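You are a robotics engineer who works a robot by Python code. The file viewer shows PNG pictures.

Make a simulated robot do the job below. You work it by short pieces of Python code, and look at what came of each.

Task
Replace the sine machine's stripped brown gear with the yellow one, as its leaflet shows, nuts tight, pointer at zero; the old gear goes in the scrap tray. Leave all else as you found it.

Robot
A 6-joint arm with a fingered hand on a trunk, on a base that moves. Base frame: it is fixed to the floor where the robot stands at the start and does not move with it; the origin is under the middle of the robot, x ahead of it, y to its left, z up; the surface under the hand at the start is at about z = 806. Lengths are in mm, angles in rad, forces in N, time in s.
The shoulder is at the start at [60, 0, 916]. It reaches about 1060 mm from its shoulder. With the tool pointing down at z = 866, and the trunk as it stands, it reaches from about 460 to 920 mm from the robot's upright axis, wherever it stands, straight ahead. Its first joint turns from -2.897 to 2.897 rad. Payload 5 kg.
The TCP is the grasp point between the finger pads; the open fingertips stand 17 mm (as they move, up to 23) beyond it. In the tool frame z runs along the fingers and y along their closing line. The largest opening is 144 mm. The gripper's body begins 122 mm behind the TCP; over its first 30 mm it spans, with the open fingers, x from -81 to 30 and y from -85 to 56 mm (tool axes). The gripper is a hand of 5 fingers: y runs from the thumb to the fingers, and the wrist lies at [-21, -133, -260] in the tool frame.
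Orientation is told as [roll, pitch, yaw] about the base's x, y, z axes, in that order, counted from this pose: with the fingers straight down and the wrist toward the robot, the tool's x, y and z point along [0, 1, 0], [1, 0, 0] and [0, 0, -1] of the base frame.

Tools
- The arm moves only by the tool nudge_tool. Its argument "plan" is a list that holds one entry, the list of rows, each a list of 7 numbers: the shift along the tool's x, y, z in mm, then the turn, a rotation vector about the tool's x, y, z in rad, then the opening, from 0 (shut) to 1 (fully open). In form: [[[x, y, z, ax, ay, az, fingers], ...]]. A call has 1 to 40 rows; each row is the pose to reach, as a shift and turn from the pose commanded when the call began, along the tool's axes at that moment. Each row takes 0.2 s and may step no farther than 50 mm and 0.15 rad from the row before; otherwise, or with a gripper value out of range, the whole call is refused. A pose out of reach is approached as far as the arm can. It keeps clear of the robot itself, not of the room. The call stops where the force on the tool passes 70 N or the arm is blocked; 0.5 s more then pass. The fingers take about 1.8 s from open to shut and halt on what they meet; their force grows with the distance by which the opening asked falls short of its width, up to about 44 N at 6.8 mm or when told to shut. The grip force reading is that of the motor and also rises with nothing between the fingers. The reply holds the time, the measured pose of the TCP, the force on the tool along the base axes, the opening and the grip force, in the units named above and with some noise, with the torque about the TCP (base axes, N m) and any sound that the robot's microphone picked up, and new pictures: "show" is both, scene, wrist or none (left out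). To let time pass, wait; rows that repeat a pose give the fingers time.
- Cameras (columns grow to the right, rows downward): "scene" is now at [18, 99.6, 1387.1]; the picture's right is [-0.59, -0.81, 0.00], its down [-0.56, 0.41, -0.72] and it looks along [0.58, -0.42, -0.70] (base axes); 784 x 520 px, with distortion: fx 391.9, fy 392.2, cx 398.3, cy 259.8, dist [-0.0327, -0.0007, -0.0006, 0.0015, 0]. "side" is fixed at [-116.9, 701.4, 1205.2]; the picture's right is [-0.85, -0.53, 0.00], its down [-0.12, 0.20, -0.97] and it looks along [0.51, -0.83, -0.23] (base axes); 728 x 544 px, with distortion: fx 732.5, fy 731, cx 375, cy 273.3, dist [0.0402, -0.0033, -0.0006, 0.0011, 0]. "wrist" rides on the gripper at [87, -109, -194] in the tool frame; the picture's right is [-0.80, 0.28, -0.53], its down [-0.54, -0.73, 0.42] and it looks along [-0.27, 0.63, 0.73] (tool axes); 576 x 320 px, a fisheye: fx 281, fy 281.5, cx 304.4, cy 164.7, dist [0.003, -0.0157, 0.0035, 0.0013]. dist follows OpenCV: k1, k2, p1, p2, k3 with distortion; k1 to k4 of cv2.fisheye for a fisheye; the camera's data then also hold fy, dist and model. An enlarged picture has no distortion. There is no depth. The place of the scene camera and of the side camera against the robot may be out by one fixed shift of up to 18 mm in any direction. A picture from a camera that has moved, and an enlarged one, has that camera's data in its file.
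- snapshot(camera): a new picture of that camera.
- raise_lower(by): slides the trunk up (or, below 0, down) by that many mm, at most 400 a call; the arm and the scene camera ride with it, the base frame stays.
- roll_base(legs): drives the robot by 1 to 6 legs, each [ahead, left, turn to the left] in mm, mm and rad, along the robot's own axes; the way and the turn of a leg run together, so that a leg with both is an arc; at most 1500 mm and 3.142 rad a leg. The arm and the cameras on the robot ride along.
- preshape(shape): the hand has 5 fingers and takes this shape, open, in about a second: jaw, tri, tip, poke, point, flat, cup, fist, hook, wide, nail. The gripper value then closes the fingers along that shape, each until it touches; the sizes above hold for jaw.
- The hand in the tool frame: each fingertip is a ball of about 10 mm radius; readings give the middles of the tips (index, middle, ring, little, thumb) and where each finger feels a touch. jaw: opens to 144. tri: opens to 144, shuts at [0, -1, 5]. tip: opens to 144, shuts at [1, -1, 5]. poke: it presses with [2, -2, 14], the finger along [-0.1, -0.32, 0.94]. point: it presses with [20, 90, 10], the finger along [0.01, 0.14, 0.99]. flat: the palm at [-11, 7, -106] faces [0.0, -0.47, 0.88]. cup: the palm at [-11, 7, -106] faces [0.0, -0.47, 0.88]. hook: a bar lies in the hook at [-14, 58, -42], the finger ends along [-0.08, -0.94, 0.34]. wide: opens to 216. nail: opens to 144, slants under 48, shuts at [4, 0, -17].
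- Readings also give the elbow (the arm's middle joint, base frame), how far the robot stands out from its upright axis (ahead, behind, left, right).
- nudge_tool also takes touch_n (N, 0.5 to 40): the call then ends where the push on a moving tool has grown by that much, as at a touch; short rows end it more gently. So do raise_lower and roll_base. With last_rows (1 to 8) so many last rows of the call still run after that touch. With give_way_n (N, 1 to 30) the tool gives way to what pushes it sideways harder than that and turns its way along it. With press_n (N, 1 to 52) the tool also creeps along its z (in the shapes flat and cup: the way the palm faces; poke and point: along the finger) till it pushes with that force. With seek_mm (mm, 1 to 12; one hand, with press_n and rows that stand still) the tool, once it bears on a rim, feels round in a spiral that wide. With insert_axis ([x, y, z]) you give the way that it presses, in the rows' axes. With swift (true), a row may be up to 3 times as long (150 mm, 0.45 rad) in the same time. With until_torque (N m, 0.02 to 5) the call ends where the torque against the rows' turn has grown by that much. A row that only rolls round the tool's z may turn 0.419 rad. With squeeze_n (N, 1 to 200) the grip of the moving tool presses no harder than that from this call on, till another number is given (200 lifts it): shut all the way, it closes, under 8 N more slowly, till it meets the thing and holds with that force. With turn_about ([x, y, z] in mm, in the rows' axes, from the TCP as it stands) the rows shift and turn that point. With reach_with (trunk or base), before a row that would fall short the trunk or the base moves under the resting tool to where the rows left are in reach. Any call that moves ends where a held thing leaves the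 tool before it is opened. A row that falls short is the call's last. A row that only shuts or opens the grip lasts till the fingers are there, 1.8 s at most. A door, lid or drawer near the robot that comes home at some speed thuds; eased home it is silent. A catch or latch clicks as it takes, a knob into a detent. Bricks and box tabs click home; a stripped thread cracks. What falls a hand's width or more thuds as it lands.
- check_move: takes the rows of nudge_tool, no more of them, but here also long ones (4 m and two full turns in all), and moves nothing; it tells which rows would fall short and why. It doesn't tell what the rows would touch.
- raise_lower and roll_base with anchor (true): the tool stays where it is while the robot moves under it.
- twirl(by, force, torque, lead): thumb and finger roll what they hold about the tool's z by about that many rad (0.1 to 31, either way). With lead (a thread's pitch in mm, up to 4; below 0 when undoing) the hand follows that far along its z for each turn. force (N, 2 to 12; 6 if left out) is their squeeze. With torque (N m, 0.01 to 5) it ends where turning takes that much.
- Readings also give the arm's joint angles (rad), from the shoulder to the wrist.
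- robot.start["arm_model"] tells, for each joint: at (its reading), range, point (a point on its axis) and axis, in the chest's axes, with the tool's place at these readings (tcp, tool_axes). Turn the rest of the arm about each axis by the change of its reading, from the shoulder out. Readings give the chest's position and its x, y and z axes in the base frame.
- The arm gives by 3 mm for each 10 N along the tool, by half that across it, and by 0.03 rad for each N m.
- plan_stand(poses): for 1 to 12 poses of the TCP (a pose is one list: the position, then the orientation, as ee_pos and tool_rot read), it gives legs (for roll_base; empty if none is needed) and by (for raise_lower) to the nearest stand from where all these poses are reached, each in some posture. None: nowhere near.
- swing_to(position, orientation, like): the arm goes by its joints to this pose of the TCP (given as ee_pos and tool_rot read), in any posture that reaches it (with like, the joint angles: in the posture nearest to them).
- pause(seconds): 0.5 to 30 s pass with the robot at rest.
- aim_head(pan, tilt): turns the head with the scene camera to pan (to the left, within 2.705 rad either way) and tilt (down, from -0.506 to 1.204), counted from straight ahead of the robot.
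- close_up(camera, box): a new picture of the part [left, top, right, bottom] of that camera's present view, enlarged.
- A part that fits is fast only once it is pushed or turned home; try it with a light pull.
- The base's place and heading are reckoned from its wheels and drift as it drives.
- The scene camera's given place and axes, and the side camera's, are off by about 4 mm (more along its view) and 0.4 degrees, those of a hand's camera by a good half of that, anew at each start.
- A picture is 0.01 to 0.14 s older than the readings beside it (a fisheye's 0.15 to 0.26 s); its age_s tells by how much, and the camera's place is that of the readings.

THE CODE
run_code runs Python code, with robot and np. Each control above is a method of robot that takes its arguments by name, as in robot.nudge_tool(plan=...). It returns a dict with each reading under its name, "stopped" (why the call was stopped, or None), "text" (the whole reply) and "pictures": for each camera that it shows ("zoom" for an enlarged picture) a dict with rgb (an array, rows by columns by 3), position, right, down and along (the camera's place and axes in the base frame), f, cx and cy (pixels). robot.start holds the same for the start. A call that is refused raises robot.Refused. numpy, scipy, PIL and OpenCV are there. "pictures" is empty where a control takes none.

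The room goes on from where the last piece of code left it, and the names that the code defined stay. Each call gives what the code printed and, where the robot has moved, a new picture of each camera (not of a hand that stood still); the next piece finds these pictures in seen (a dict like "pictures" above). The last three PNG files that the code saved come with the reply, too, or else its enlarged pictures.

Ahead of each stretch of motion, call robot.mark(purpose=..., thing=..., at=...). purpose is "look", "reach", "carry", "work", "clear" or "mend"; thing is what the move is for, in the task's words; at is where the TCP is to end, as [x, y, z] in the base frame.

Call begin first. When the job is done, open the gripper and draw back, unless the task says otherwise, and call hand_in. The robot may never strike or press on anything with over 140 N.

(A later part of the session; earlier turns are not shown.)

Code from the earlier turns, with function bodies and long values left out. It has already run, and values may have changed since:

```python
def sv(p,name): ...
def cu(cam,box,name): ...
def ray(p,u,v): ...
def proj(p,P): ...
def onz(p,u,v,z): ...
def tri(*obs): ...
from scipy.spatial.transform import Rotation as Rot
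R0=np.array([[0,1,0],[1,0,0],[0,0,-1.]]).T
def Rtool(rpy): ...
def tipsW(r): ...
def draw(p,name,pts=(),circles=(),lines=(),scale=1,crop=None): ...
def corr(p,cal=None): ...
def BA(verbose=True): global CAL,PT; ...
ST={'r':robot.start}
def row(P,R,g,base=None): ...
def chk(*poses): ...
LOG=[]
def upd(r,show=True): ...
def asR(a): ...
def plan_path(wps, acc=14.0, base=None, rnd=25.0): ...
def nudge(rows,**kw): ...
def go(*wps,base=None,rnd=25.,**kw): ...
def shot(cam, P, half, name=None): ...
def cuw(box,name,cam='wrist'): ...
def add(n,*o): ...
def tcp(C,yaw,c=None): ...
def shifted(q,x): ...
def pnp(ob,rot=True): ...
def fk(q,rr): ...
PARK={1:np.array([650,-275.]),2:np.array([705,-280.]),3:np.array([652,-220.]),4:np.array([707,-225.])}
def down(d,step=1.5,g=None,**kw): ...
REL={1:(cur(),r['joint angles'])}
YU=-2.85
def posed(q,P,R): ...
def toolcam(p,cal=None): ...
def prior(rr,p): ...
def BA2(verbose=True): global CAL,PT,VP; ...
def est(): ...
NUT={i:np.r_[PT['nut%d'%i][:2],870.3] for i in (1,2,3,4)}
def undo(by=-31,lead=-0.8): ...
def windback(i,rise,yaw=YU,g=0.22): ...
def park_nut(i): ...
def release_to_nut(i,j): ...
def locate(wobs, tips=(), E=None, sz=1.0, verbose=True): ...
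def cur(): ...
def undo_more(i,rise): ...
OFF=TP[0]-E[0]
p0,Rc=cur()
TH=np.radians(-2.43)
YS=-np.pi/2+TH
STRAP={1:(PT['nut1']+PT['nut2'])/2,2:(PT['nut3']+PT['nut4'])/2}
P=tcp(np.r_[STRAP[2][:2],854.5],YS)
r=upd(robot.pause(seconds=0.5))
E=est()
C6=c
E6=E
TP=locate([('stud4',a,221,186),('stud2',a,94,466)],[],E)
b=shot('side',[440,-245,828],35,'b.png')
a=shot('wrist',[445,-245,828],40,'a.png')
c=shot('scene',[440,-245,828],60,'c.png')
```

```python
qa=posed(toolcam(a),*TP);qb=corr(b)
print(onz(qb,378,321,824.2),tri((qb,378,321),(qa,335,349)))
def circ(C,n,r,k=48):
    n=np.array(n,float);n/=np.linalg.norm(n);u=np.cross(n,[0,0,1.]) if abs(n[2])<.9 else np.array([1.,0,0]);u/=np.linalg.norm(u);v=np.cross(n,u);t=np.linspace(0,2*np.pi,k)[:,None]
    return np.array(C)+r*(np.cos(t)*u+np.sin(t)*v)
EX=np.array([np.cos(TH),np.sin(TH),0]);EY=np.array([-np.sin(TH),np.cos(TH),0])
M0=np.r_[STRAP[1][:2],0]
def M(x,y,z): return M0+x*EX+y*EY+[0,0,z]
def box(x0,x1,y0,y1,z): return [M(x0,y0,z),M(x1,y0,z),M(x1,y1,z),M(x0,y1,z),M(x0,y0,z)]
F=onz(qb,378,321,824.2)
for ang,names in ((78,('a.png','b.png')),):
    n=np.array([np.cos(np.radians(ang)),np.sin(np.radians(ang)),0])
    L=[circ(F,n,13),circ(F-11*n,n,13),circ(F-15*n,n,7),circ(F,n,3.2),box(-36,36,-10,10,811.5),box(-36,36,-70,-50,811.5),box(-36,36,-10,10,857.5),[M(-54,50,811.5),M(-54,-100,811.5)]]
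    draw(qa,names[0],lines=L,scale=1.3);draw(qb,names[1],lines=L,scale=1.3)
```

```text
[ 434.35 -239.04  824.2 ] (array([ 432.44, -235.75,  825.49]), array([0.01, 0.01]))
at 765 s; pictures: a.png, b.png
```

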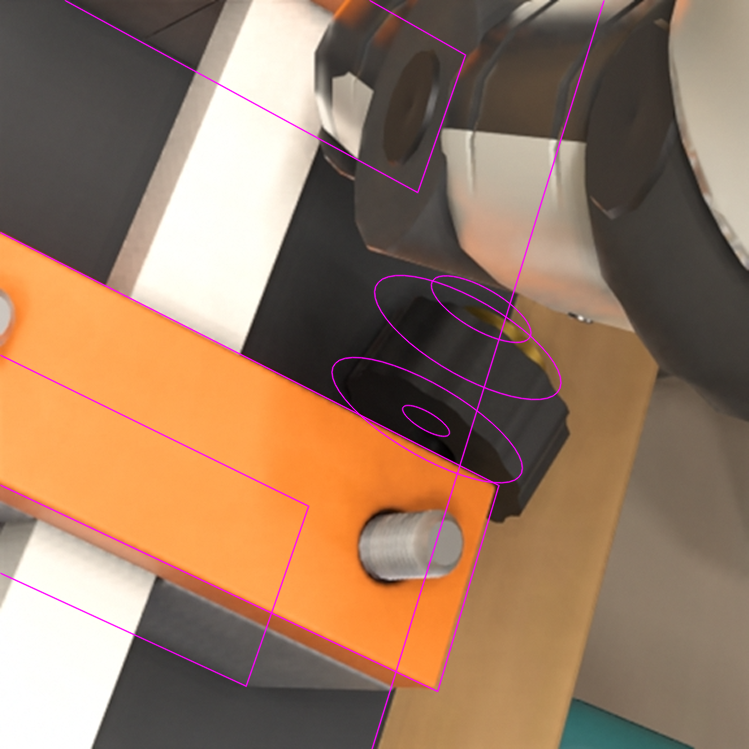

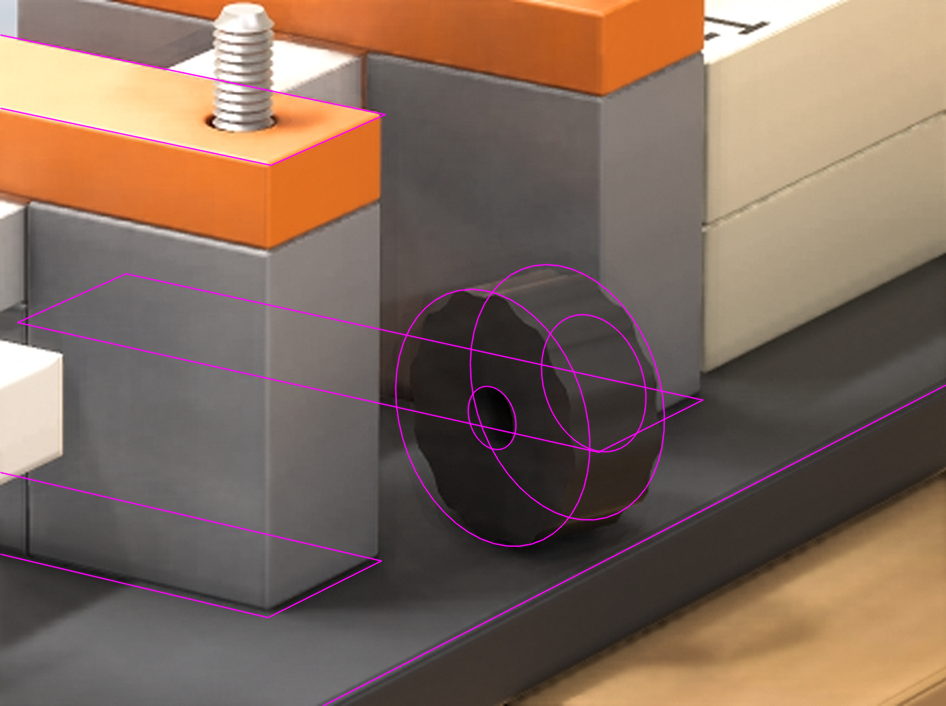

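```python
F=np.array([432.6,-236.0,825.3]);ang=68
n=np.array([np.cos(np.radians(ang)),np.sin(np.radians(ang)),0])
L=[circ(F,n,13),circ(F-11*n,n,13),circ(F-15*n,n,7),circ(F,n,3.2),box(-36,36,-10,10,812.4),box(-36,36,-70,-50,812.4),[M(-54,50,812.4),M(-54,-100,812.4)]]
draw(qa,'a.png',lines=L,scale=1.3);draw(qb,'b.png',lines=L,scale=1.3)
print(F-5.5*n,M(-36,-10,0),M(-36,-50,0),M(-54,-20,0),M(-6,-10,0))
qc=posed(toolcam(C6),*TP)
for k,uv in (('A',(459,306)),('B',(369,246)),('D',(235,325))): print(k,onz(qc,*uv,821))
print(proj(qc,[PT['m5'],PT['m6']]))
```

```text
[ 430.54 -241.1   825.3 ] [ 440.25 -227.83    0.  ] [ 438.56 -267.8     0.  ] [ 421.84 -237.06    0.  ] [ 470.22 -229.11    0.  ]
A [ 650.31 -272.28  821.  ]
B [ 702.05 -279.75  821.  ]
D [ 707.32 -219.83  821.  ]
[[545.08 354.94]
 [521.95 142.11]]
at 765 s; pictures: a.png, b.png
```

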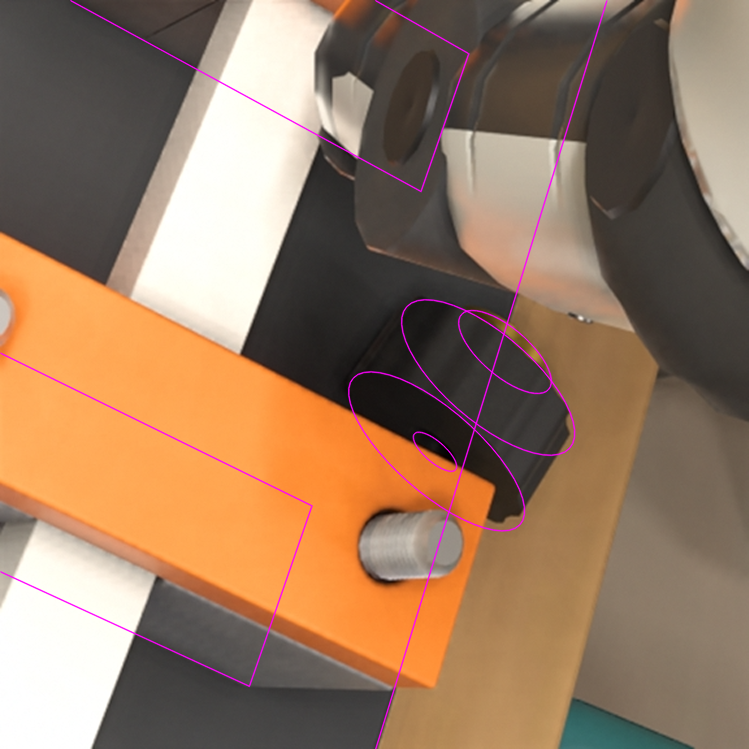

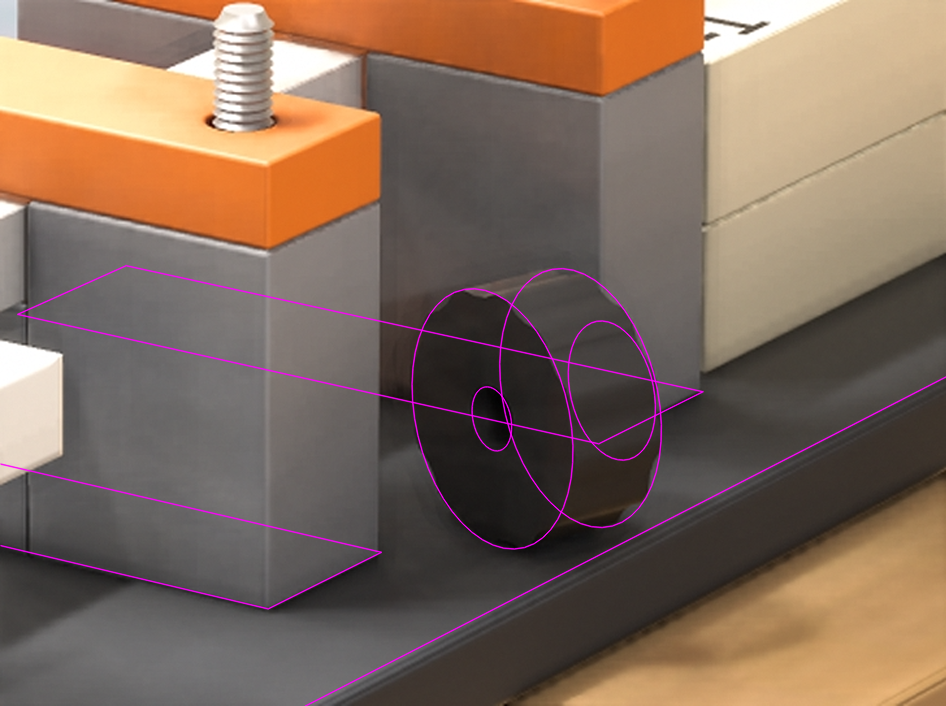

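```python
class Halt(Exception): pass
def nudge(rows,ok=False,**kw):
    r=robot.nudge_tool(plan=[rows],**kw); ST['g']=rows[-1][6]; upd(r)
    if r['stopped'] and not (ok or 'touch_n' in kw or 'press_n' in kw or 'until_torque' in kw) or (r['stopped'] and 'left the tool' in r['stopped']): raise Halt(r['stopped'])
    return r
def settle():
    r=robot.pause(seconds=0.5);ST['r']=r;LOG.append(r);print('settled',cur()[0],'mean F',r.get('mean force'));return r
def RL(yaw,al=-0.05): return asR(yaw)@Rot.from_rotvec([al,0,0]).as_matrix()
OFF=TP[0]-E6[0]
CS=np.array([0.4,-0.8,5.0])
RS=RL(YS)
P=tcp(M(20,-60,854.3),RS,CS);print(P)
robot.mark(purpose='reach',thing='right strap',at=P.tolist())
r=go((P+[0,0,26],RS,0.21,20),(P+[0,0,14],RS,0.21,8),rnd=6);settle();E=est()
a=shot('wrist',M(15,-55,857),50,'a.png');b=shot('side',M(15,-60,862),35,'b.png')
print(proj(posed(toolcam(a),E[0]+OFF,E[1]),[PT['stud4'],PT['stud2'],M(36,-50,857.7)]))
```

```text
[ 493.66 -280.7   859.33]
t 765.8 pos [494.7, -277.1, 872.2] rot [0.0, -0.049, -1.61] F [0.2, 0.2, -0.5] Tq [-0.02, -0.01, 0.01] w 30.7 gf 0.0 stop None
    fingertips: [[0.7, 26.3, 6.1], [-12.0, -6.1, -67.1], [-35.3, -9.6, -78.6], [-51.2, -11.5, -86.9], [-1.0, -26.7, 3.7]]
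    joints allow a turn about the tool's z of: [2.793, -0.873]
settled [ 493.95 -277.84  872.52] mean F [-0.15, -0.14, -0.25]
[[286.51 192.81]
 [167.49 526.46]
 [191.37 230.93]]
at 766 s; pictures: scene, wrist, side, a.png, b.png
```

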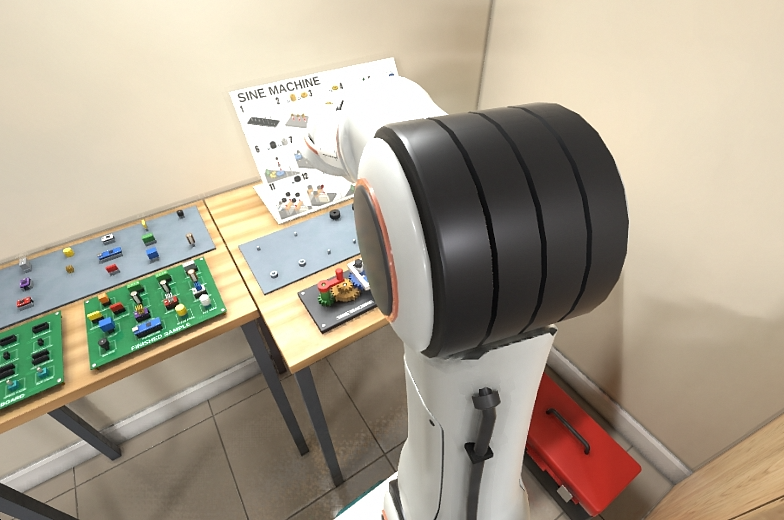

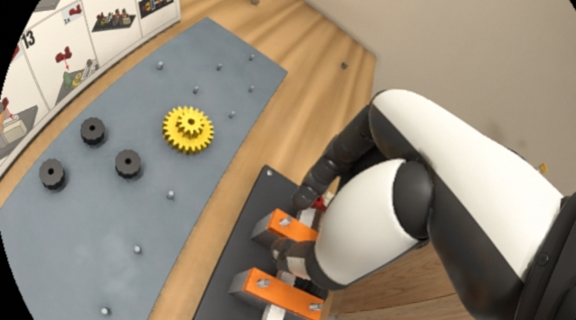

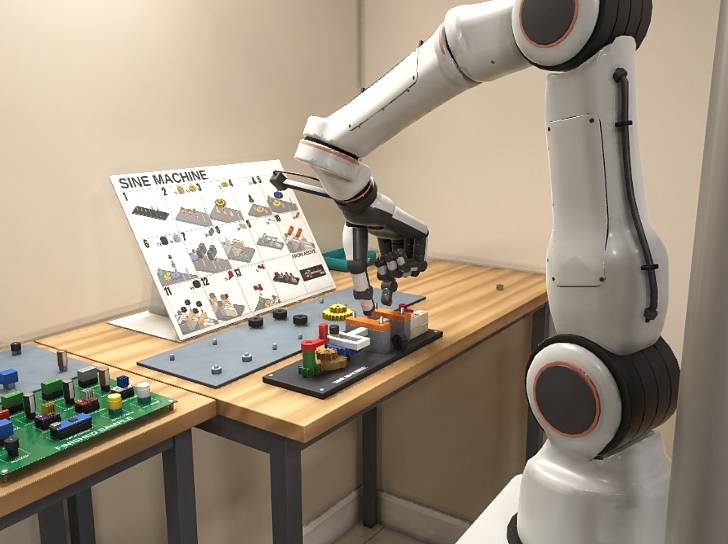

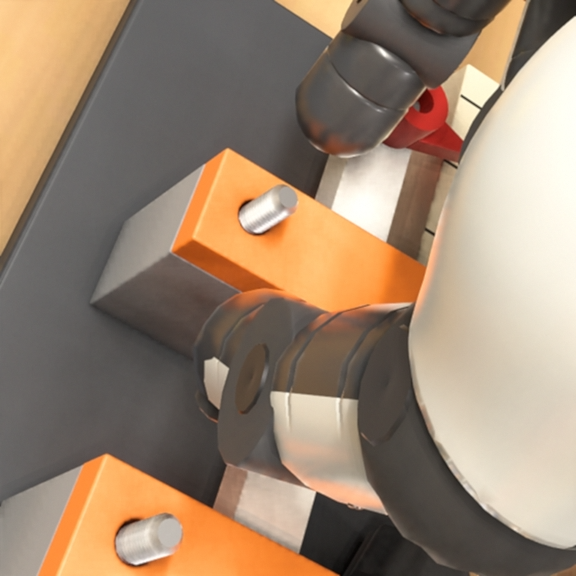

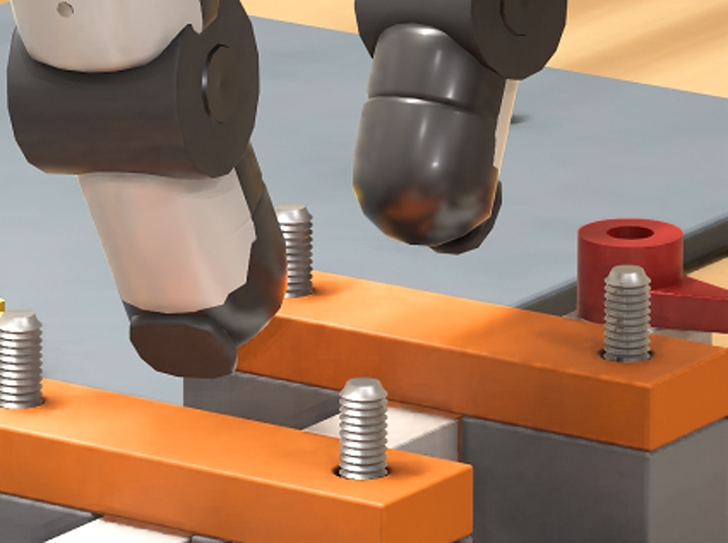

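```python
TP=locate([('stud4',a,287,196),('stud2',a,170,529)],[],E);print(TP[0]);OFF=TP[0]-E[0]
r=go((P+[0,0,8],RS,0.21,6),(P,RS,0.21,6),base=TP,rnd=3);settle();E=est()
a=shot('wrist',M(15,-55,857),50,'a.png');b=shot('side',M(15,-60,857),35,'b.png')
print(proj(posed(toolcam(a),E[0]+OFF,E[1]),[PT['stud4'],PT['stud2'],M(36,-50,857.7)]),P)
```

```text
shift [ 0.16 -0.29  0.48] [-0.23 -0.   -0.28] res [ 0.56 -0.3  -0.41  0.19]
[ 494.5  -277.99  872.86]
t 767.4 pos [493.3, -282.1, 858.4] rot [-0.002, -0.048, -1.621] F [0.0, -1.2, -0.2] Tq [-0.05, 0.01, 0.0] w 30.7 gf 0.1 stop None
    fingertips: [[0.7, 26.3, 6.1], [-12.0, -6.1, -67.1], [-35.3, -9.6, -78.6], [-51.2, -11.5, -86.9], [-1.0, -26.7, 3.7]]
    joints allow a turn about the tool's z of: [2.793, -0.873]
settled [ 493.98 -281.93  859.65] mean F [0.15, -0.05, 0.16]
[[285.08 200.91]
 [175.2  536.57]
 [191.08 239.47]] [ 493.66 -280.7   859.33]
at 768 s; pictures: scene, wrist, side, a.png, b.png
```

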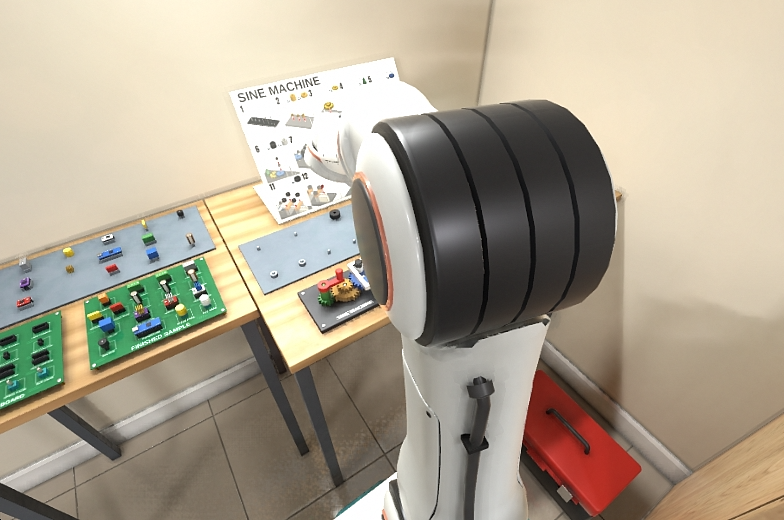

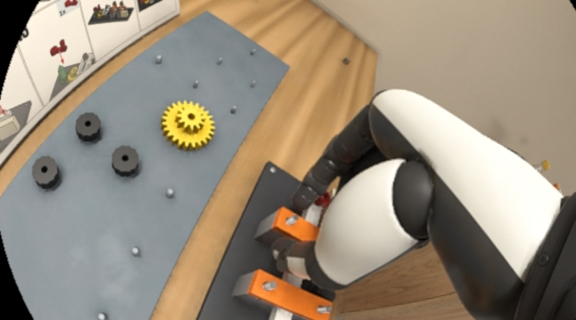

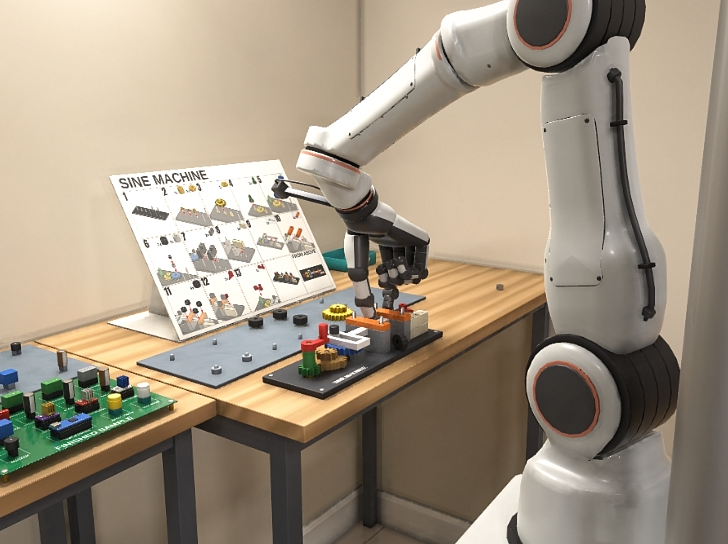

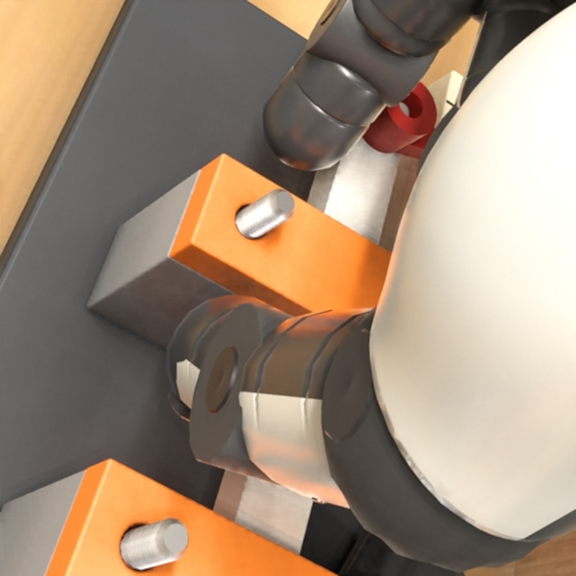

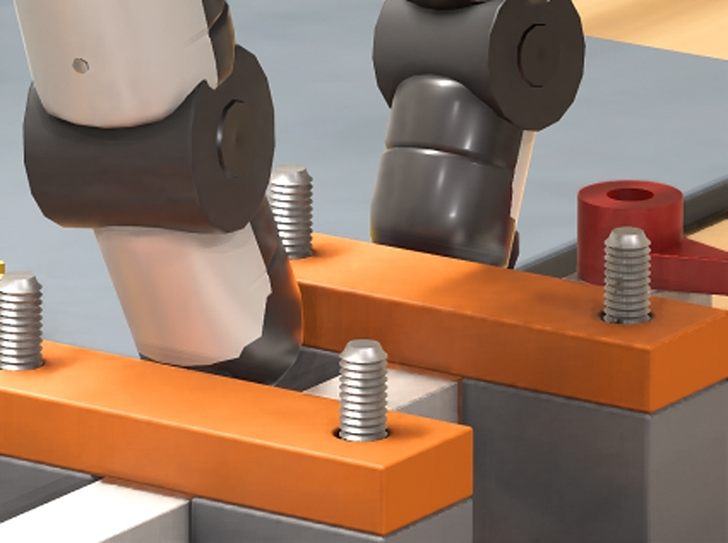

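```python
p0,Rc=cur()
r=nudge([row(p0+[0,0.6,0],Rc,0.0,(p0,Rc)),row(p0+[0,0.6,0],Rc,0.0,(p0,Rc))],squeeze_n=20)
robot.mark(purpose='carry',thing='right strap',at=[688,-278,831])
r=go((cur()[0]+[0,0,22],None,0,5));settle();E=est()
a=shot('wrist',M(5,-60,877),55,'a.png');b=shot('side',M(0,-60,870),35,'b.png')
```

```text
t 769.6 pos [494.6, -282.0, 858.9] rot [-0.001, -0.048, -1.621] F [0.4, -0.4, 0.2] Tq [0.02, -0.01, -0.03] w 14.7 gf 20.3 stop None
    fingertips: [[1.5, 15.6, 5.8], [-11.8, -5.6, -78.1], [-35.8, -9.2, -88.8], [-51.8, -8.8, -96.9], [-0.6, -19.6, 4.3]]
    touch: [[0.8, 8.2, 4.9], -, -, -, [0.1, -11.7, 4.1]]
    joints allow a turn about the tool's z of: [2.793, -0.873]
t 771.1 pos [494.8, -280.3, 880.7] rot [-0.001, -0.048, -1.619] F [-0.5, -0.5, 0.1] Tq [0.02, -0.02, -0.01] w 14.6 gf 19.6 stop None
    fingertips: [[1.5, 15.6, 5.8], [-12.2, -3.3, -82.7], [-36.3, -7.6, -92.8], [-51.6, -7.8, -99.8], [-0.6, -19.6, 4.3]]
    touch: [[1.0, 7.6, 4.7], -, -, -, [0.2, -11.7, 4.2]]
    joints allow a turn about the tool's z of: [2.793, -0.873]
settled [ 495.48 -280.66  882.08] mean F [0.18, -0.12, -0.18]
at 772 s; pictures: scene, wrist, side, a.png, b.png
```

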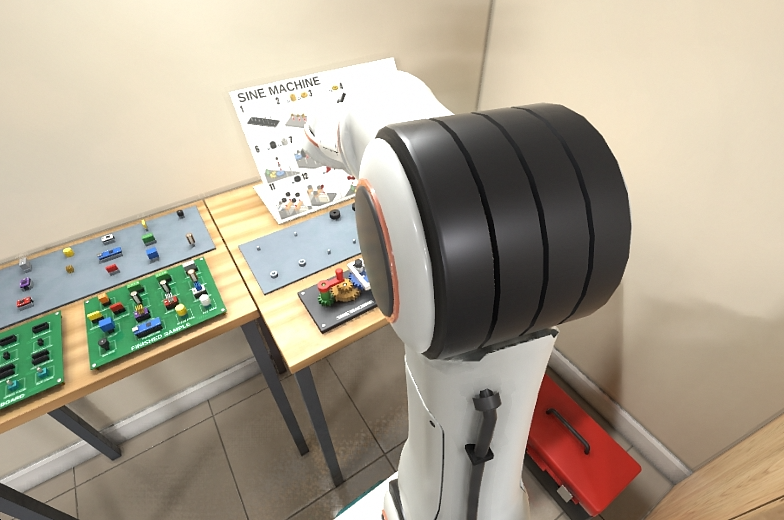

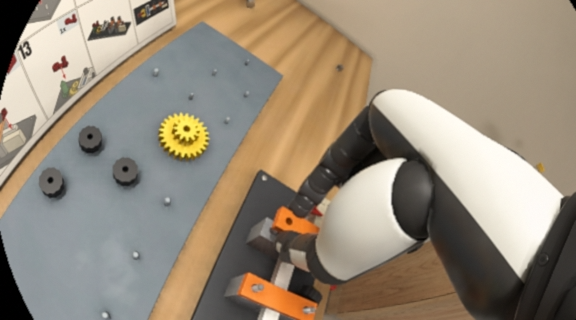

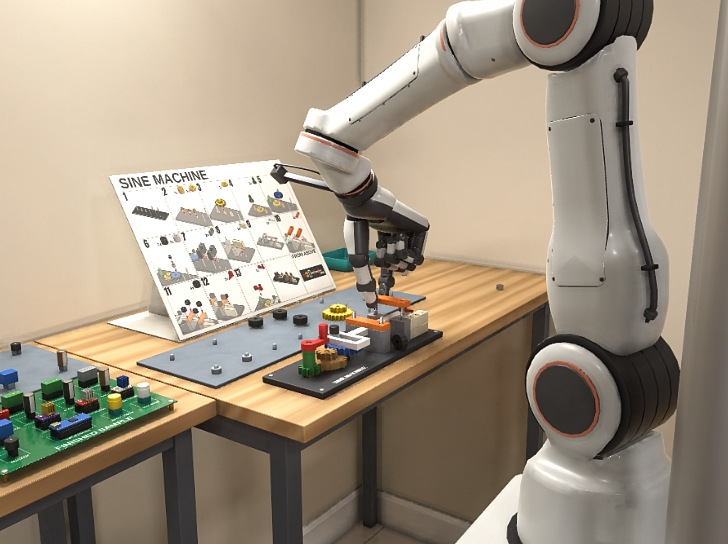

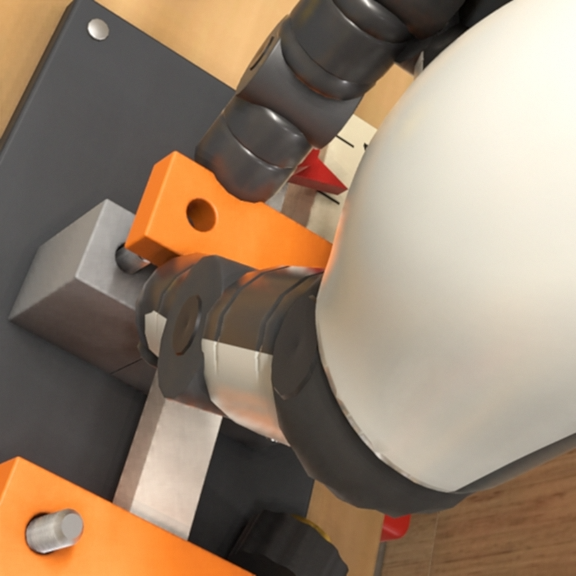

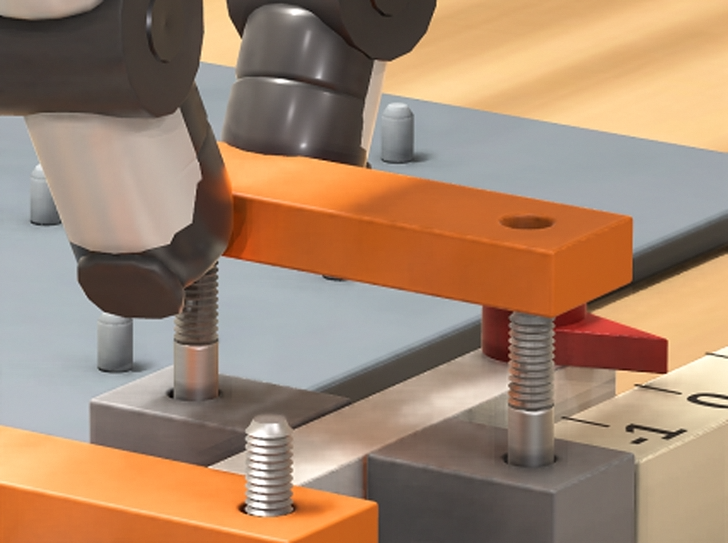

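```python
p0,Rc=cur()
YS2=YS-0.07;R2=RL(YS2)
P=tcp([688,-277.7,825.6],R2,CS)
r=go((p0+[0,0,16],None,0,10),(P+[0,0,55],R2,0,35),(P+[0,0,7],R2,0,20),rnd=12);settle();E=est()
a=shot('wrist',[680,-277,825],55,'a.png');b=shot('side',[676,-277,825],35,'b.png');print(P)
```

```text
t 774.3 pos [686.0, -278.3, 836.0] rot [0.003, -0.051, -1.681] F [-1.0, -0.1, 0.6] Tq [-0.01, 0.02, -0.01] w 14.6 gf 19.8 stop None
    fingertips: [[1.5, 15.6, 5.8], [-12.2, -3.3, -82.7], [-36.3, -7.6, -92.8], [-51.6, -7.8, -99.8], [-0.6, -19.6, 4.3]]
    touch: [[0.7, 7.7, 5.0], -, -, -, [0.0, -11.2, 3.5]]
    joints allow a turn about the tool's z of: [0.698, -1.222]
settled [ 686.   -279.44  837.39] mean F [0.16, -0.39, -0.36]
[ 687.54 -278.2   830.63]
at 775 s; pictures: scene, wrist, side, a.png, b.png
```

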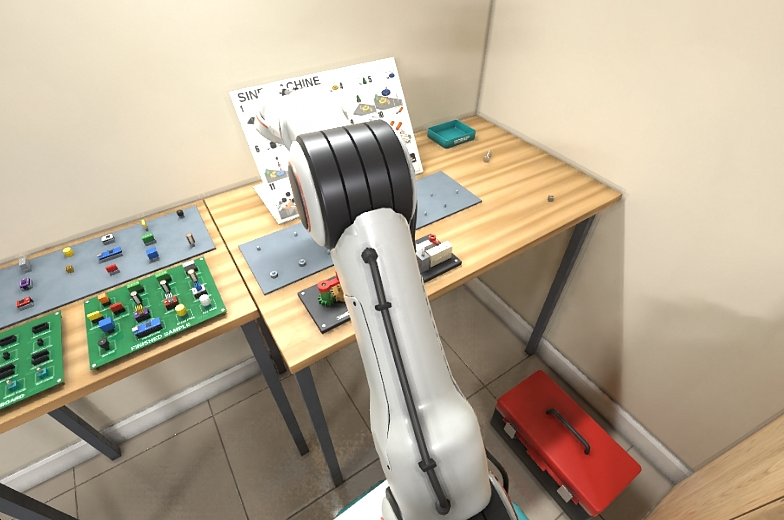

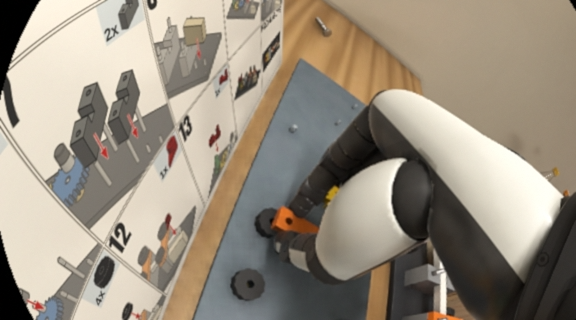

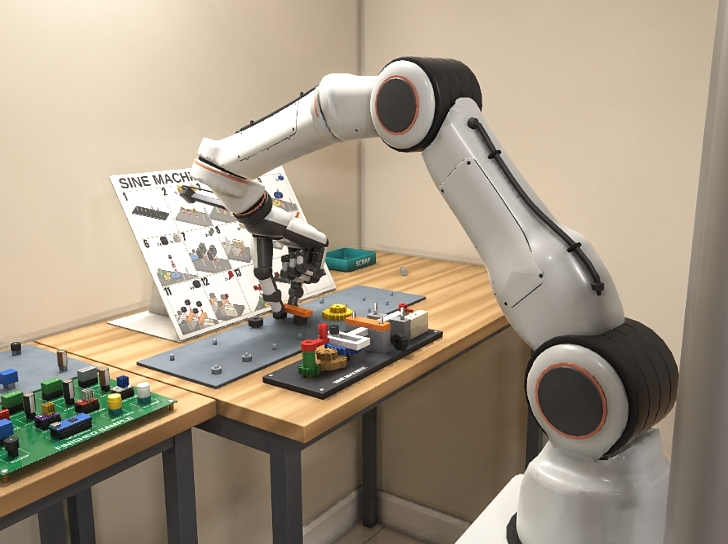

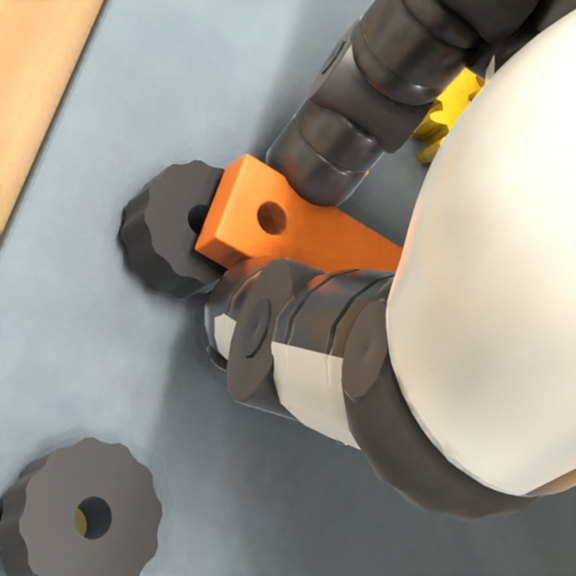

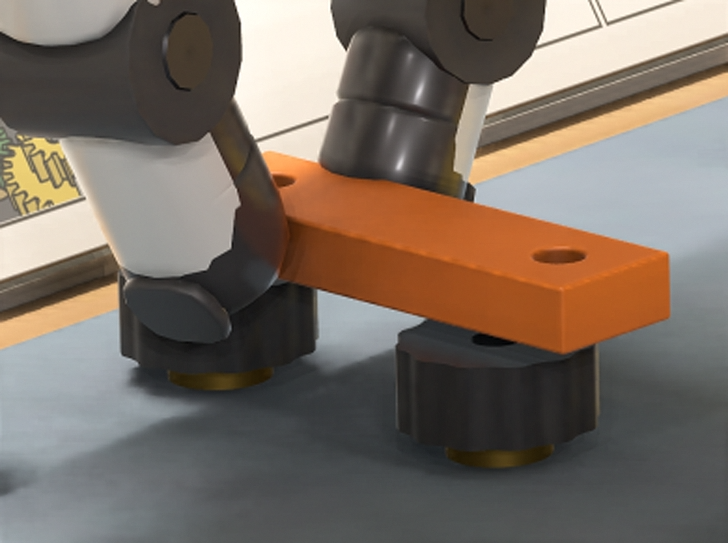

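```python
s0=dict(robot.start['pictures']['scene'],cam='s');d0=dict(robot.start['pictures']['side'],cam='d')
print('leaflet TL',tri((corr(s0),229,92),(corr(d0),110,176)),'BL',tri((corr(s0),279,223),(corr(d0),180,341)))
def downto(dx,d,step=1.5,**kw):
    p0,Rc=cur();n=int(np.ceil(d/step));dx=np.r_[dx,0]
    return nudge([row(p0+dx*min(1,(i+1)/2)-[0,0,d*(i+1)/n],Rc,ST['g'],(p0,Rc)) for i in range(n)],**kw)
r=downto([0.8,0.8],10,touch_n=2);print(cur()[0])
b=shot('side',[676,-277,825],35,'b.png')
```

```text
leaflet TL (array([ 914.38, -106.35, 1066.12]), array([0.73, 0.73])) BL (array([ 769.15, -102.47,  804.28]), array([0.93, 0.93]))
t 776.3 pos [687.5, -277.5, 832.8] rot [0.003, -0.051, -1.681] F [0.1, -0.1, 0.8] Tq [0.0, 0.02, 0.03] w 14.6 gf 20.1 stop stopped in row 5: the force on the tool changed by as much as was asked; the commanded pose now lies on the row's line, as far along as the tool got
    fingertips: [[1.5, 15.6, 5.8], [-12.2, -3.3, -82.7], [-36.1, -5.6, -92.7], [-51.6, -7.8, -99.8], [0.5, -19.8, 4.6]]
    touch: [[1.7, 7.7, 5.6], -, -, -, [0.4, -11.8, 4.6]]
    joints allow a turn about the tool's z of: [0.698, -1.222]
    stopped in row 5: the force on the tool changed by as much as was asked; the commanded pose now lies on the row's line, as far along as the tool got
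[ 687.92 -278.63  833.66]
at 776 s; pictures: scene, wrist, side, b.png
```

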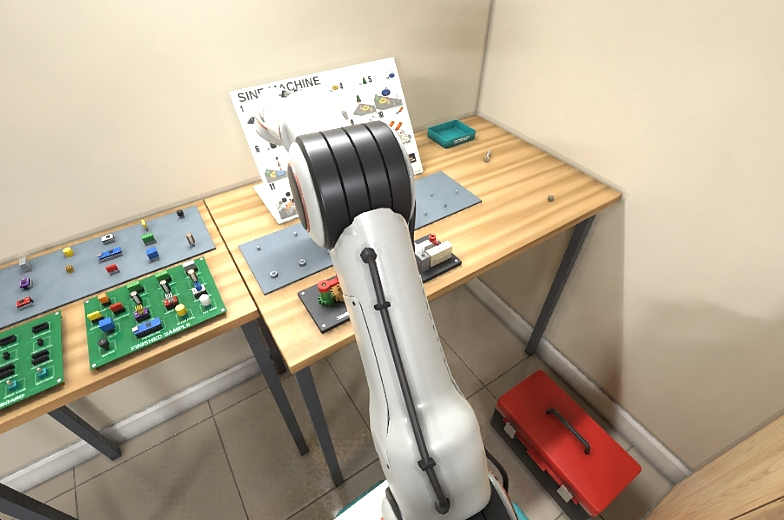

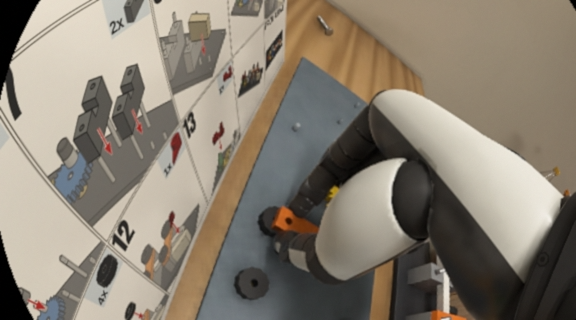

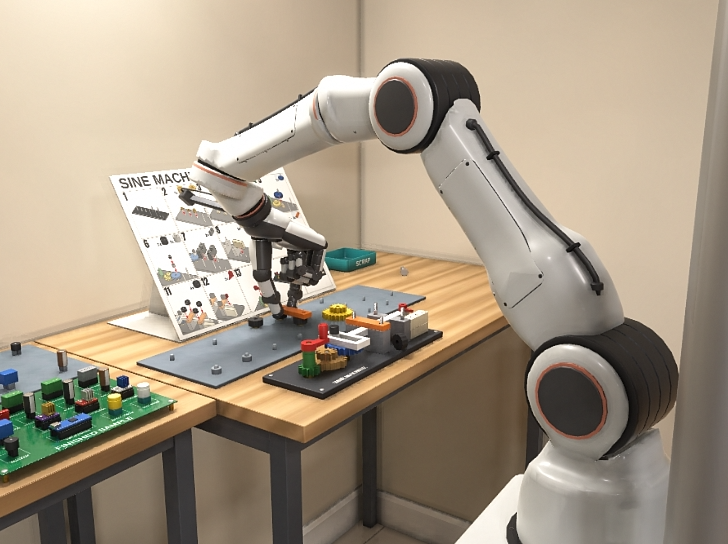

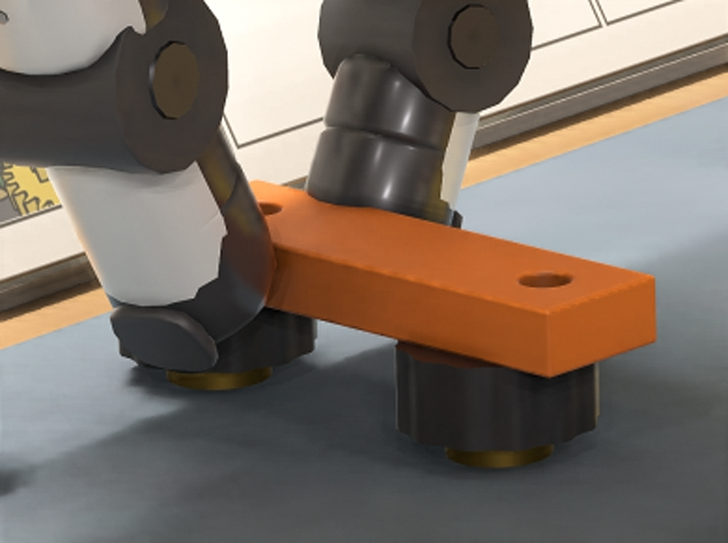

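```python
p0,Rc=cur();REL['s2']=(p0,Rc)
robot.mark(purpose='clear',thing='right strap',at=(p0+[0,0,30]).tolist())
nudge([row(p0,Rc,0.21,(p0,Rc))])
P=tcp(M(20,0,854.3),RS,CS);print(P)
robot.mark(purpose='reach',thing='left strap',at=P.tolist())
go((p0+[0,0,55],None,0.21,20),(P+[0,0,45],RS,0.21,40),(P+[0,0,14],RS,0.21,10),rnd=20);settle();E=est()
a=shot('wrist',M(15,-15,857),60,'a.png');b=shot('side',[680,-260,825],45,'b.png')
print(proj(posed(toolcam(a),E[0]+OFF,E[1]),[PT['stud4'],PT['stud2'],M(36,10,857.7)]))
c=shot('wrist',[675,-260,820],70,'c.png')
```

```text
t 777.8 pos [687.4, -277.6, 832.7] rot [0.003, -0.051, -1.681] F [0.2, 0.3, 0.3] Tq [-0.03, 0.0, -0.01] w 34.0 gf 0.0 stop None
    mean force: [-0.02, -0.05, 0.34]
    fingertips: [[0.1, 25.4, 5.3], [-12.4, -4.9, -70.5], [-35.3, -10.6, -82.3], [-51.7, -10.8, -90.1], [-0.3, -27.9, 4.1]]
    joints allow a turn about the tool's z of: [0.698, -1.222]
[ 496.2  -220.75  859.33]
t 781.1 pos [495.8, -219.1, 872.2] rot [0.003, -0.049, -1.612] F [0.3, 0.1, -0.4] Tq [0.03, 0.03, 0.02] w 34.0 gf 0.1 stop None
    fingertips: [[0.1, 25.4, 5.3], [-12.3, -5.1, -67.2], [-35.6, -9.5, -78.7], [-51.9, -11.7, -87.8], [-0.2, -25.5, 3.4]]
    joints allow a turn about the tool's z of: [2.618, -0.873]
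settled [ 496.5  -219.89  873.6 ] mean F [-0.1, 0.0, 0.05]
[[335.04  72.69]
 [260.45 283.43]
 [177.45 318.25]]
at 782 s; pictures: scene, wrist, side, a.png, b.png, c.png
```

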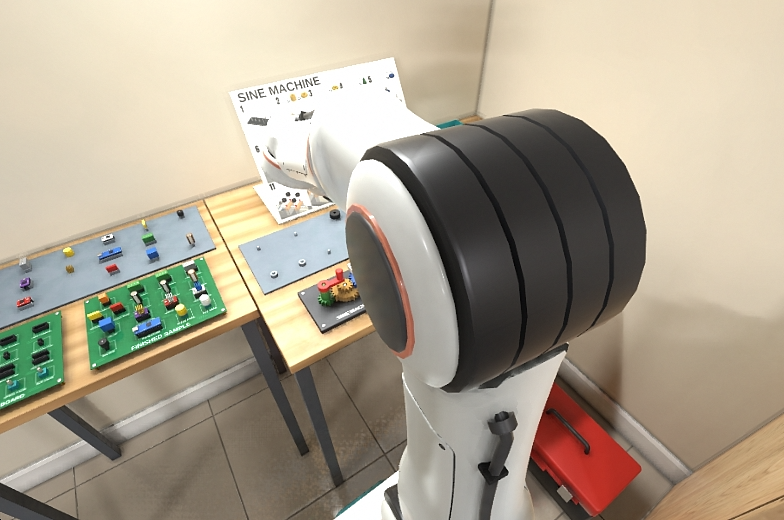

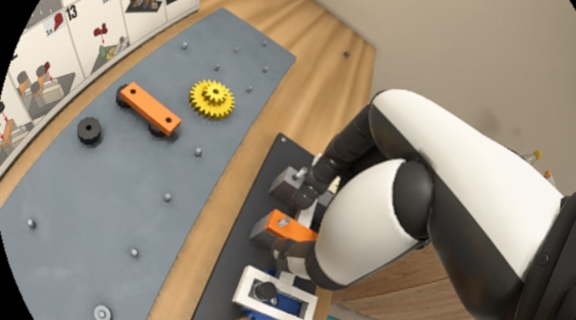

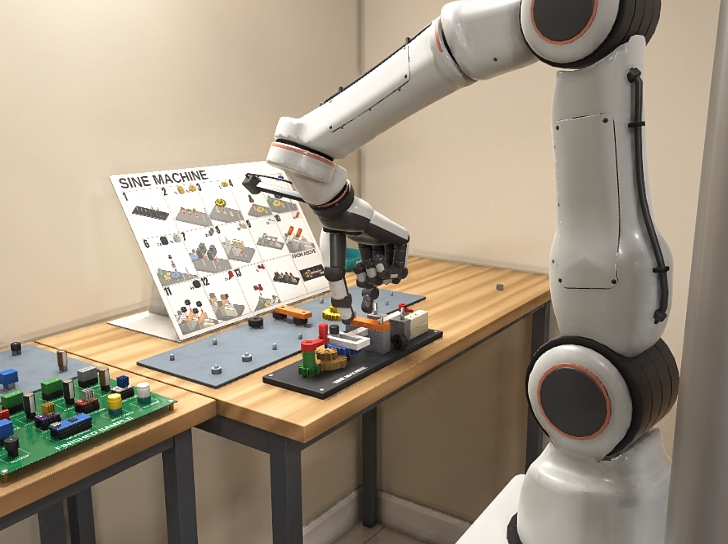

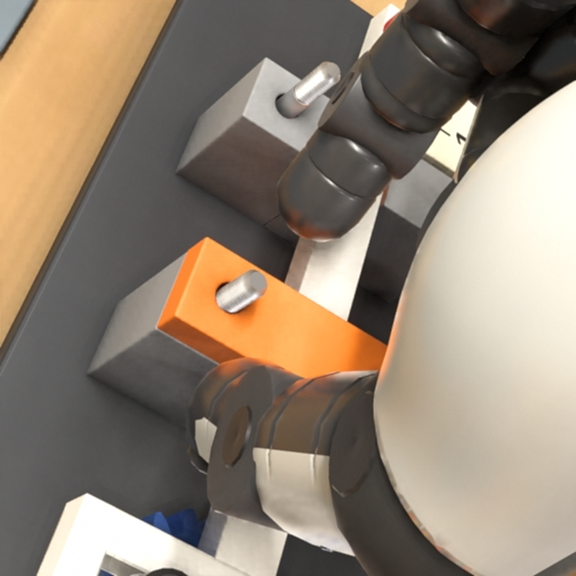

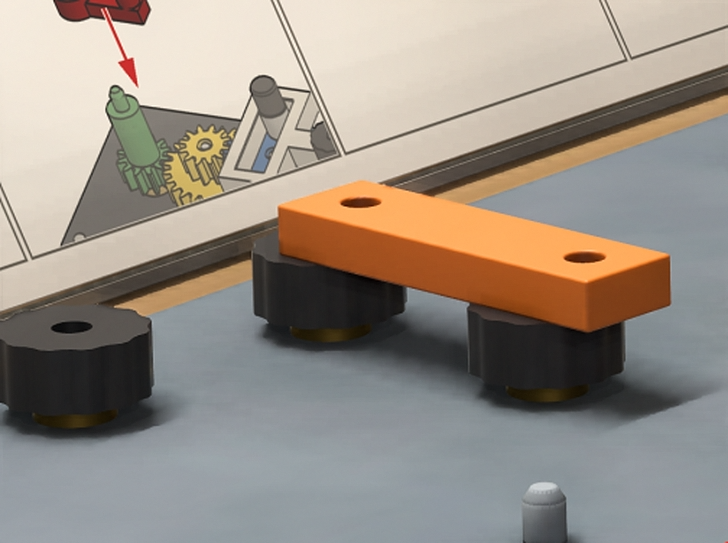

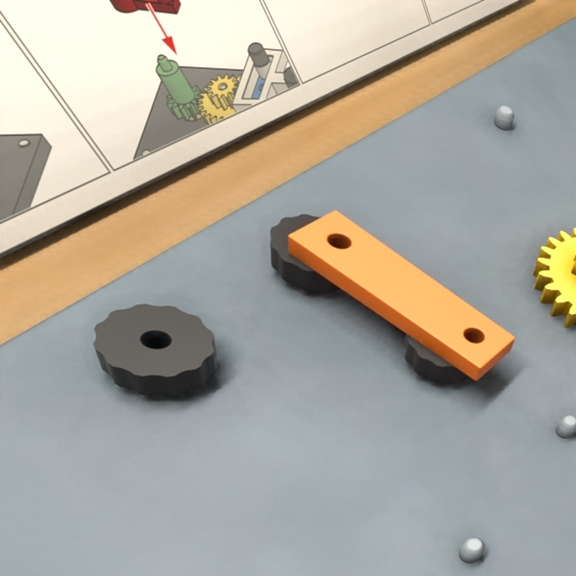

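```python
TP=locate([('stud4',a,333,71),('stud2',a,257,281),(M(36,10,857.7),a,176,316),('m5',c,567,424),('m6',c,504,113)],[],E);print(TP[0]);OFF=TP[0]-E[0]
qc=posed(toolcam(c),*TP);qb=corr(b)
print('holes',tri((qc,339,241),(qb,360,202)),tri((qc,474,335),(qb,585,257)),'D',tri((qc,156,340),(qb,70,326)))
PT['D']=tri((qc,156,340),(qb,70,326))[0]
r=go((P+[0,0,8],RS,0.21,6),(P,RS,0.21,6),base=TP,rnd=3)
p0,Rc=cur();print(p0,P)
assert np.abs(p0-P)[:2].max()<2.5 and abs(p0[2]-P[2])<1.3
r=nudge([row(p0,Rc,0.0,(p0,Rc))],squeeze_n=20)
robot.mark(purpose='carry',thing='left strap',at=[724,-221,831])
r=go((cur()[0]+[0,0,24],None,0,5))
b=shot('side',M(0,0,870),35,'b.png')
```

```text
shift [-0.49 -0.14  0.58] [-1.4  -1.21 -0.98] res [-0.43  0.09  0.5   0.41 -0.81  0.4   1.52 -1.28  0.02 -0.69]
[ 495.85 -219.74  873.7 ]
holes (array([ 694.63, -278.87,  830.73]), array([0.31, 0.31])) (array([ 642.57, -272.84,  831.03]), array([0.29, 0.29])) D (array([ 707.56, -219.95,  821.95]), array([0.23, 0.23]))
t 782.6 pos [495.5, -220.6, 858.2] rot [-0.005, -0.051, -1.613] F [0.3, 0.4, -0.3] Tq [0.02, -0.04, 0.0] w 34.0 gf 0.0 stop None
    fingertips: [[0.1, 25.4, 5.3], [-12.3, -5.1, -67.2], [-35.6, -9.5, -78.7], [-51.9, -11.7, -87.8], [-0.2, -25.5, 3.4]]
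    joints allow a turn about the tool's z of: [2.618, -0.873]
[ 495.58 -221.47  858.89] [ 496.2  -220.75  859.33]
t 784.5 pos [495.4, -220.5, 858.2] rot [-0.005, -0.051, -1.615] F [-1.1, 0.6, 0.4] Tq [-0.02, -0.03, -0.04] w 17.8 gf 19.9 stop None
    mean force: [-0.1, 0.05, -0.03]
    fingertips: [[2.4, 14.9, 5.6], [-11.6, -5.4, -74.7], [-34.7, -10.4, -85.4], [-50.8, -9.4, -94.3], [0.0, -19.4, 2.6]]
    touch: [[2.2, 9.0, 4.9], -, -, -, [-0.5, -11.6, 3.9]]
    joints allow a turn about the tool's z of: [2.618, -0.873]
t 785.8 pos [496.2, -221.1, 881.8] rot [-0.005, -0.052, -1.612] F [-0.8, 0.4, -0.4] Tq [-0.06, -0.03, 0.01] w 17.7 gf 19.9 stop None
    fingertips: [[1.9, 16.0, 5.2], [-13.1, -2.9, -84.6], [-36.5, -6.5, -92.2], [-51.6, -7.1, -100.1], [0.0, -19.4, 2.6]]
    touch: [[1.8, 8.8, 4.9], -, -, -, [0.1, -11.2, 3.8]]
    joints allow a turn about the tool's z of: [2.793, -1.047]
at 786 s; pictures: scene, wrist, side, b.png
```

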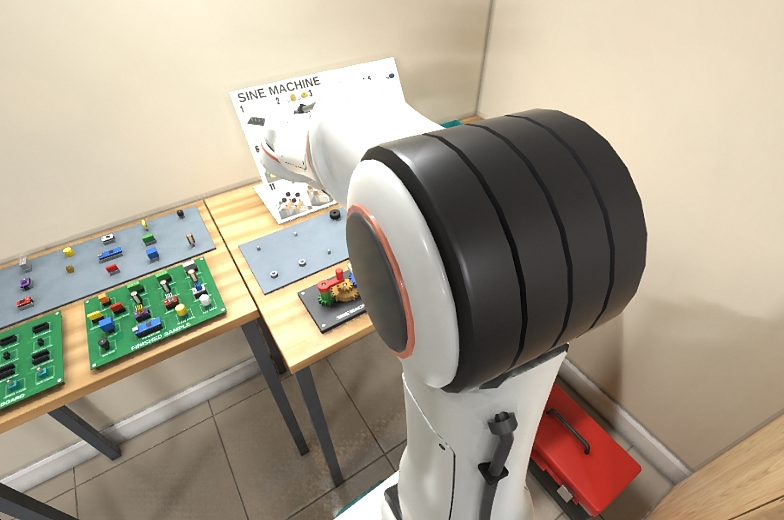

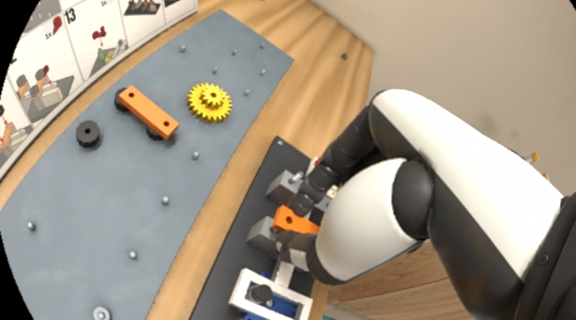

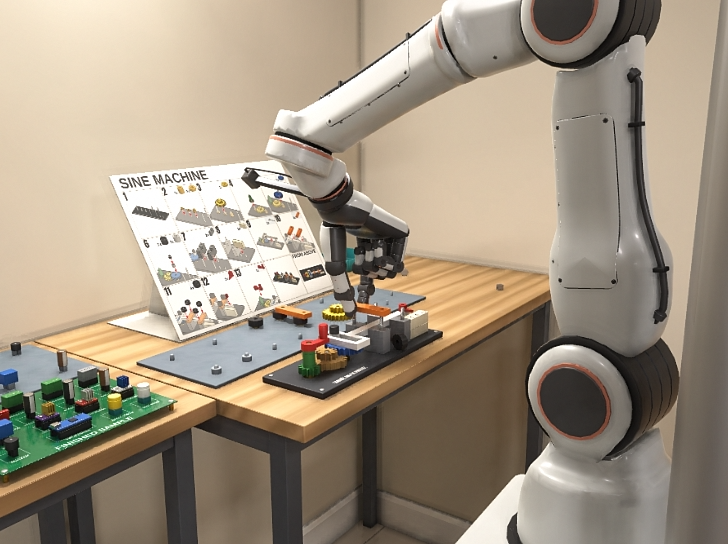

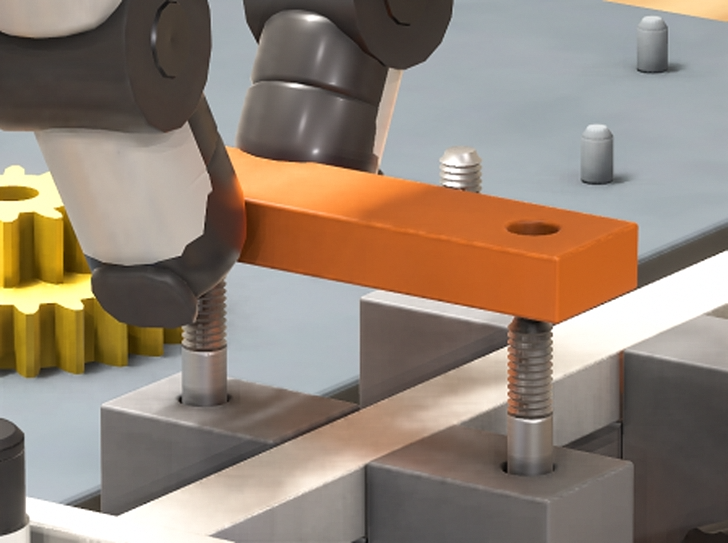

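```python
p0,Rc=cur()
P=tcp(np.r_[PT['D'][:2],826.8]+18.5*EX,RS,CS)
print(chk((P+[0,0,50],Rot.from_matrix(RS@R0.T).as_euler('xyz')),(P,Rot.from_matrix(RS@R0.T).as_euler('xyz'))).split('\n')[0])
r=go((p0+[0,0,14],None,0,10),(P+[0,0,50],RS,0,35),(P+[0,0,7],RS,0,20),rnd=12);settle();E=est()
a=shot('wrist',[715,-225,825],55,'a.png');b=shot('side',[705,-220,825],35,'b.png');print(P)
```

```text
every row is in reach
t 788.6 pos [726.1, -217.9, 836.9] rot [-0.004, -0.049, -1.615] F [-0.3, 0.4, 0.5] Tq [0.02, 0.03, 0.0] w 17.0 gf 19.5 stop None
    fingertips: [[1.9, 16.0, 5.2], [-13.1, -2.9, -84.6], [-36.3, -6.3, -92.7], [-52.4, -8.7, -100.9], [0.9, -19.0, 3.4]]
    touch: [[2.0, 9.9, 5.3], -, -, -, [1.2, -10.6, 3.4]]
    joints allow a turn about the tool's z of: [0.524, -1.222]
settled [ 724.91 -219.32  837.89] mean F [0.02, -0.03, 0.08]
[ 725.62 -221.27  831.83]
at 789 s; pictures: scene, wrist, side, a.png, b.png
```

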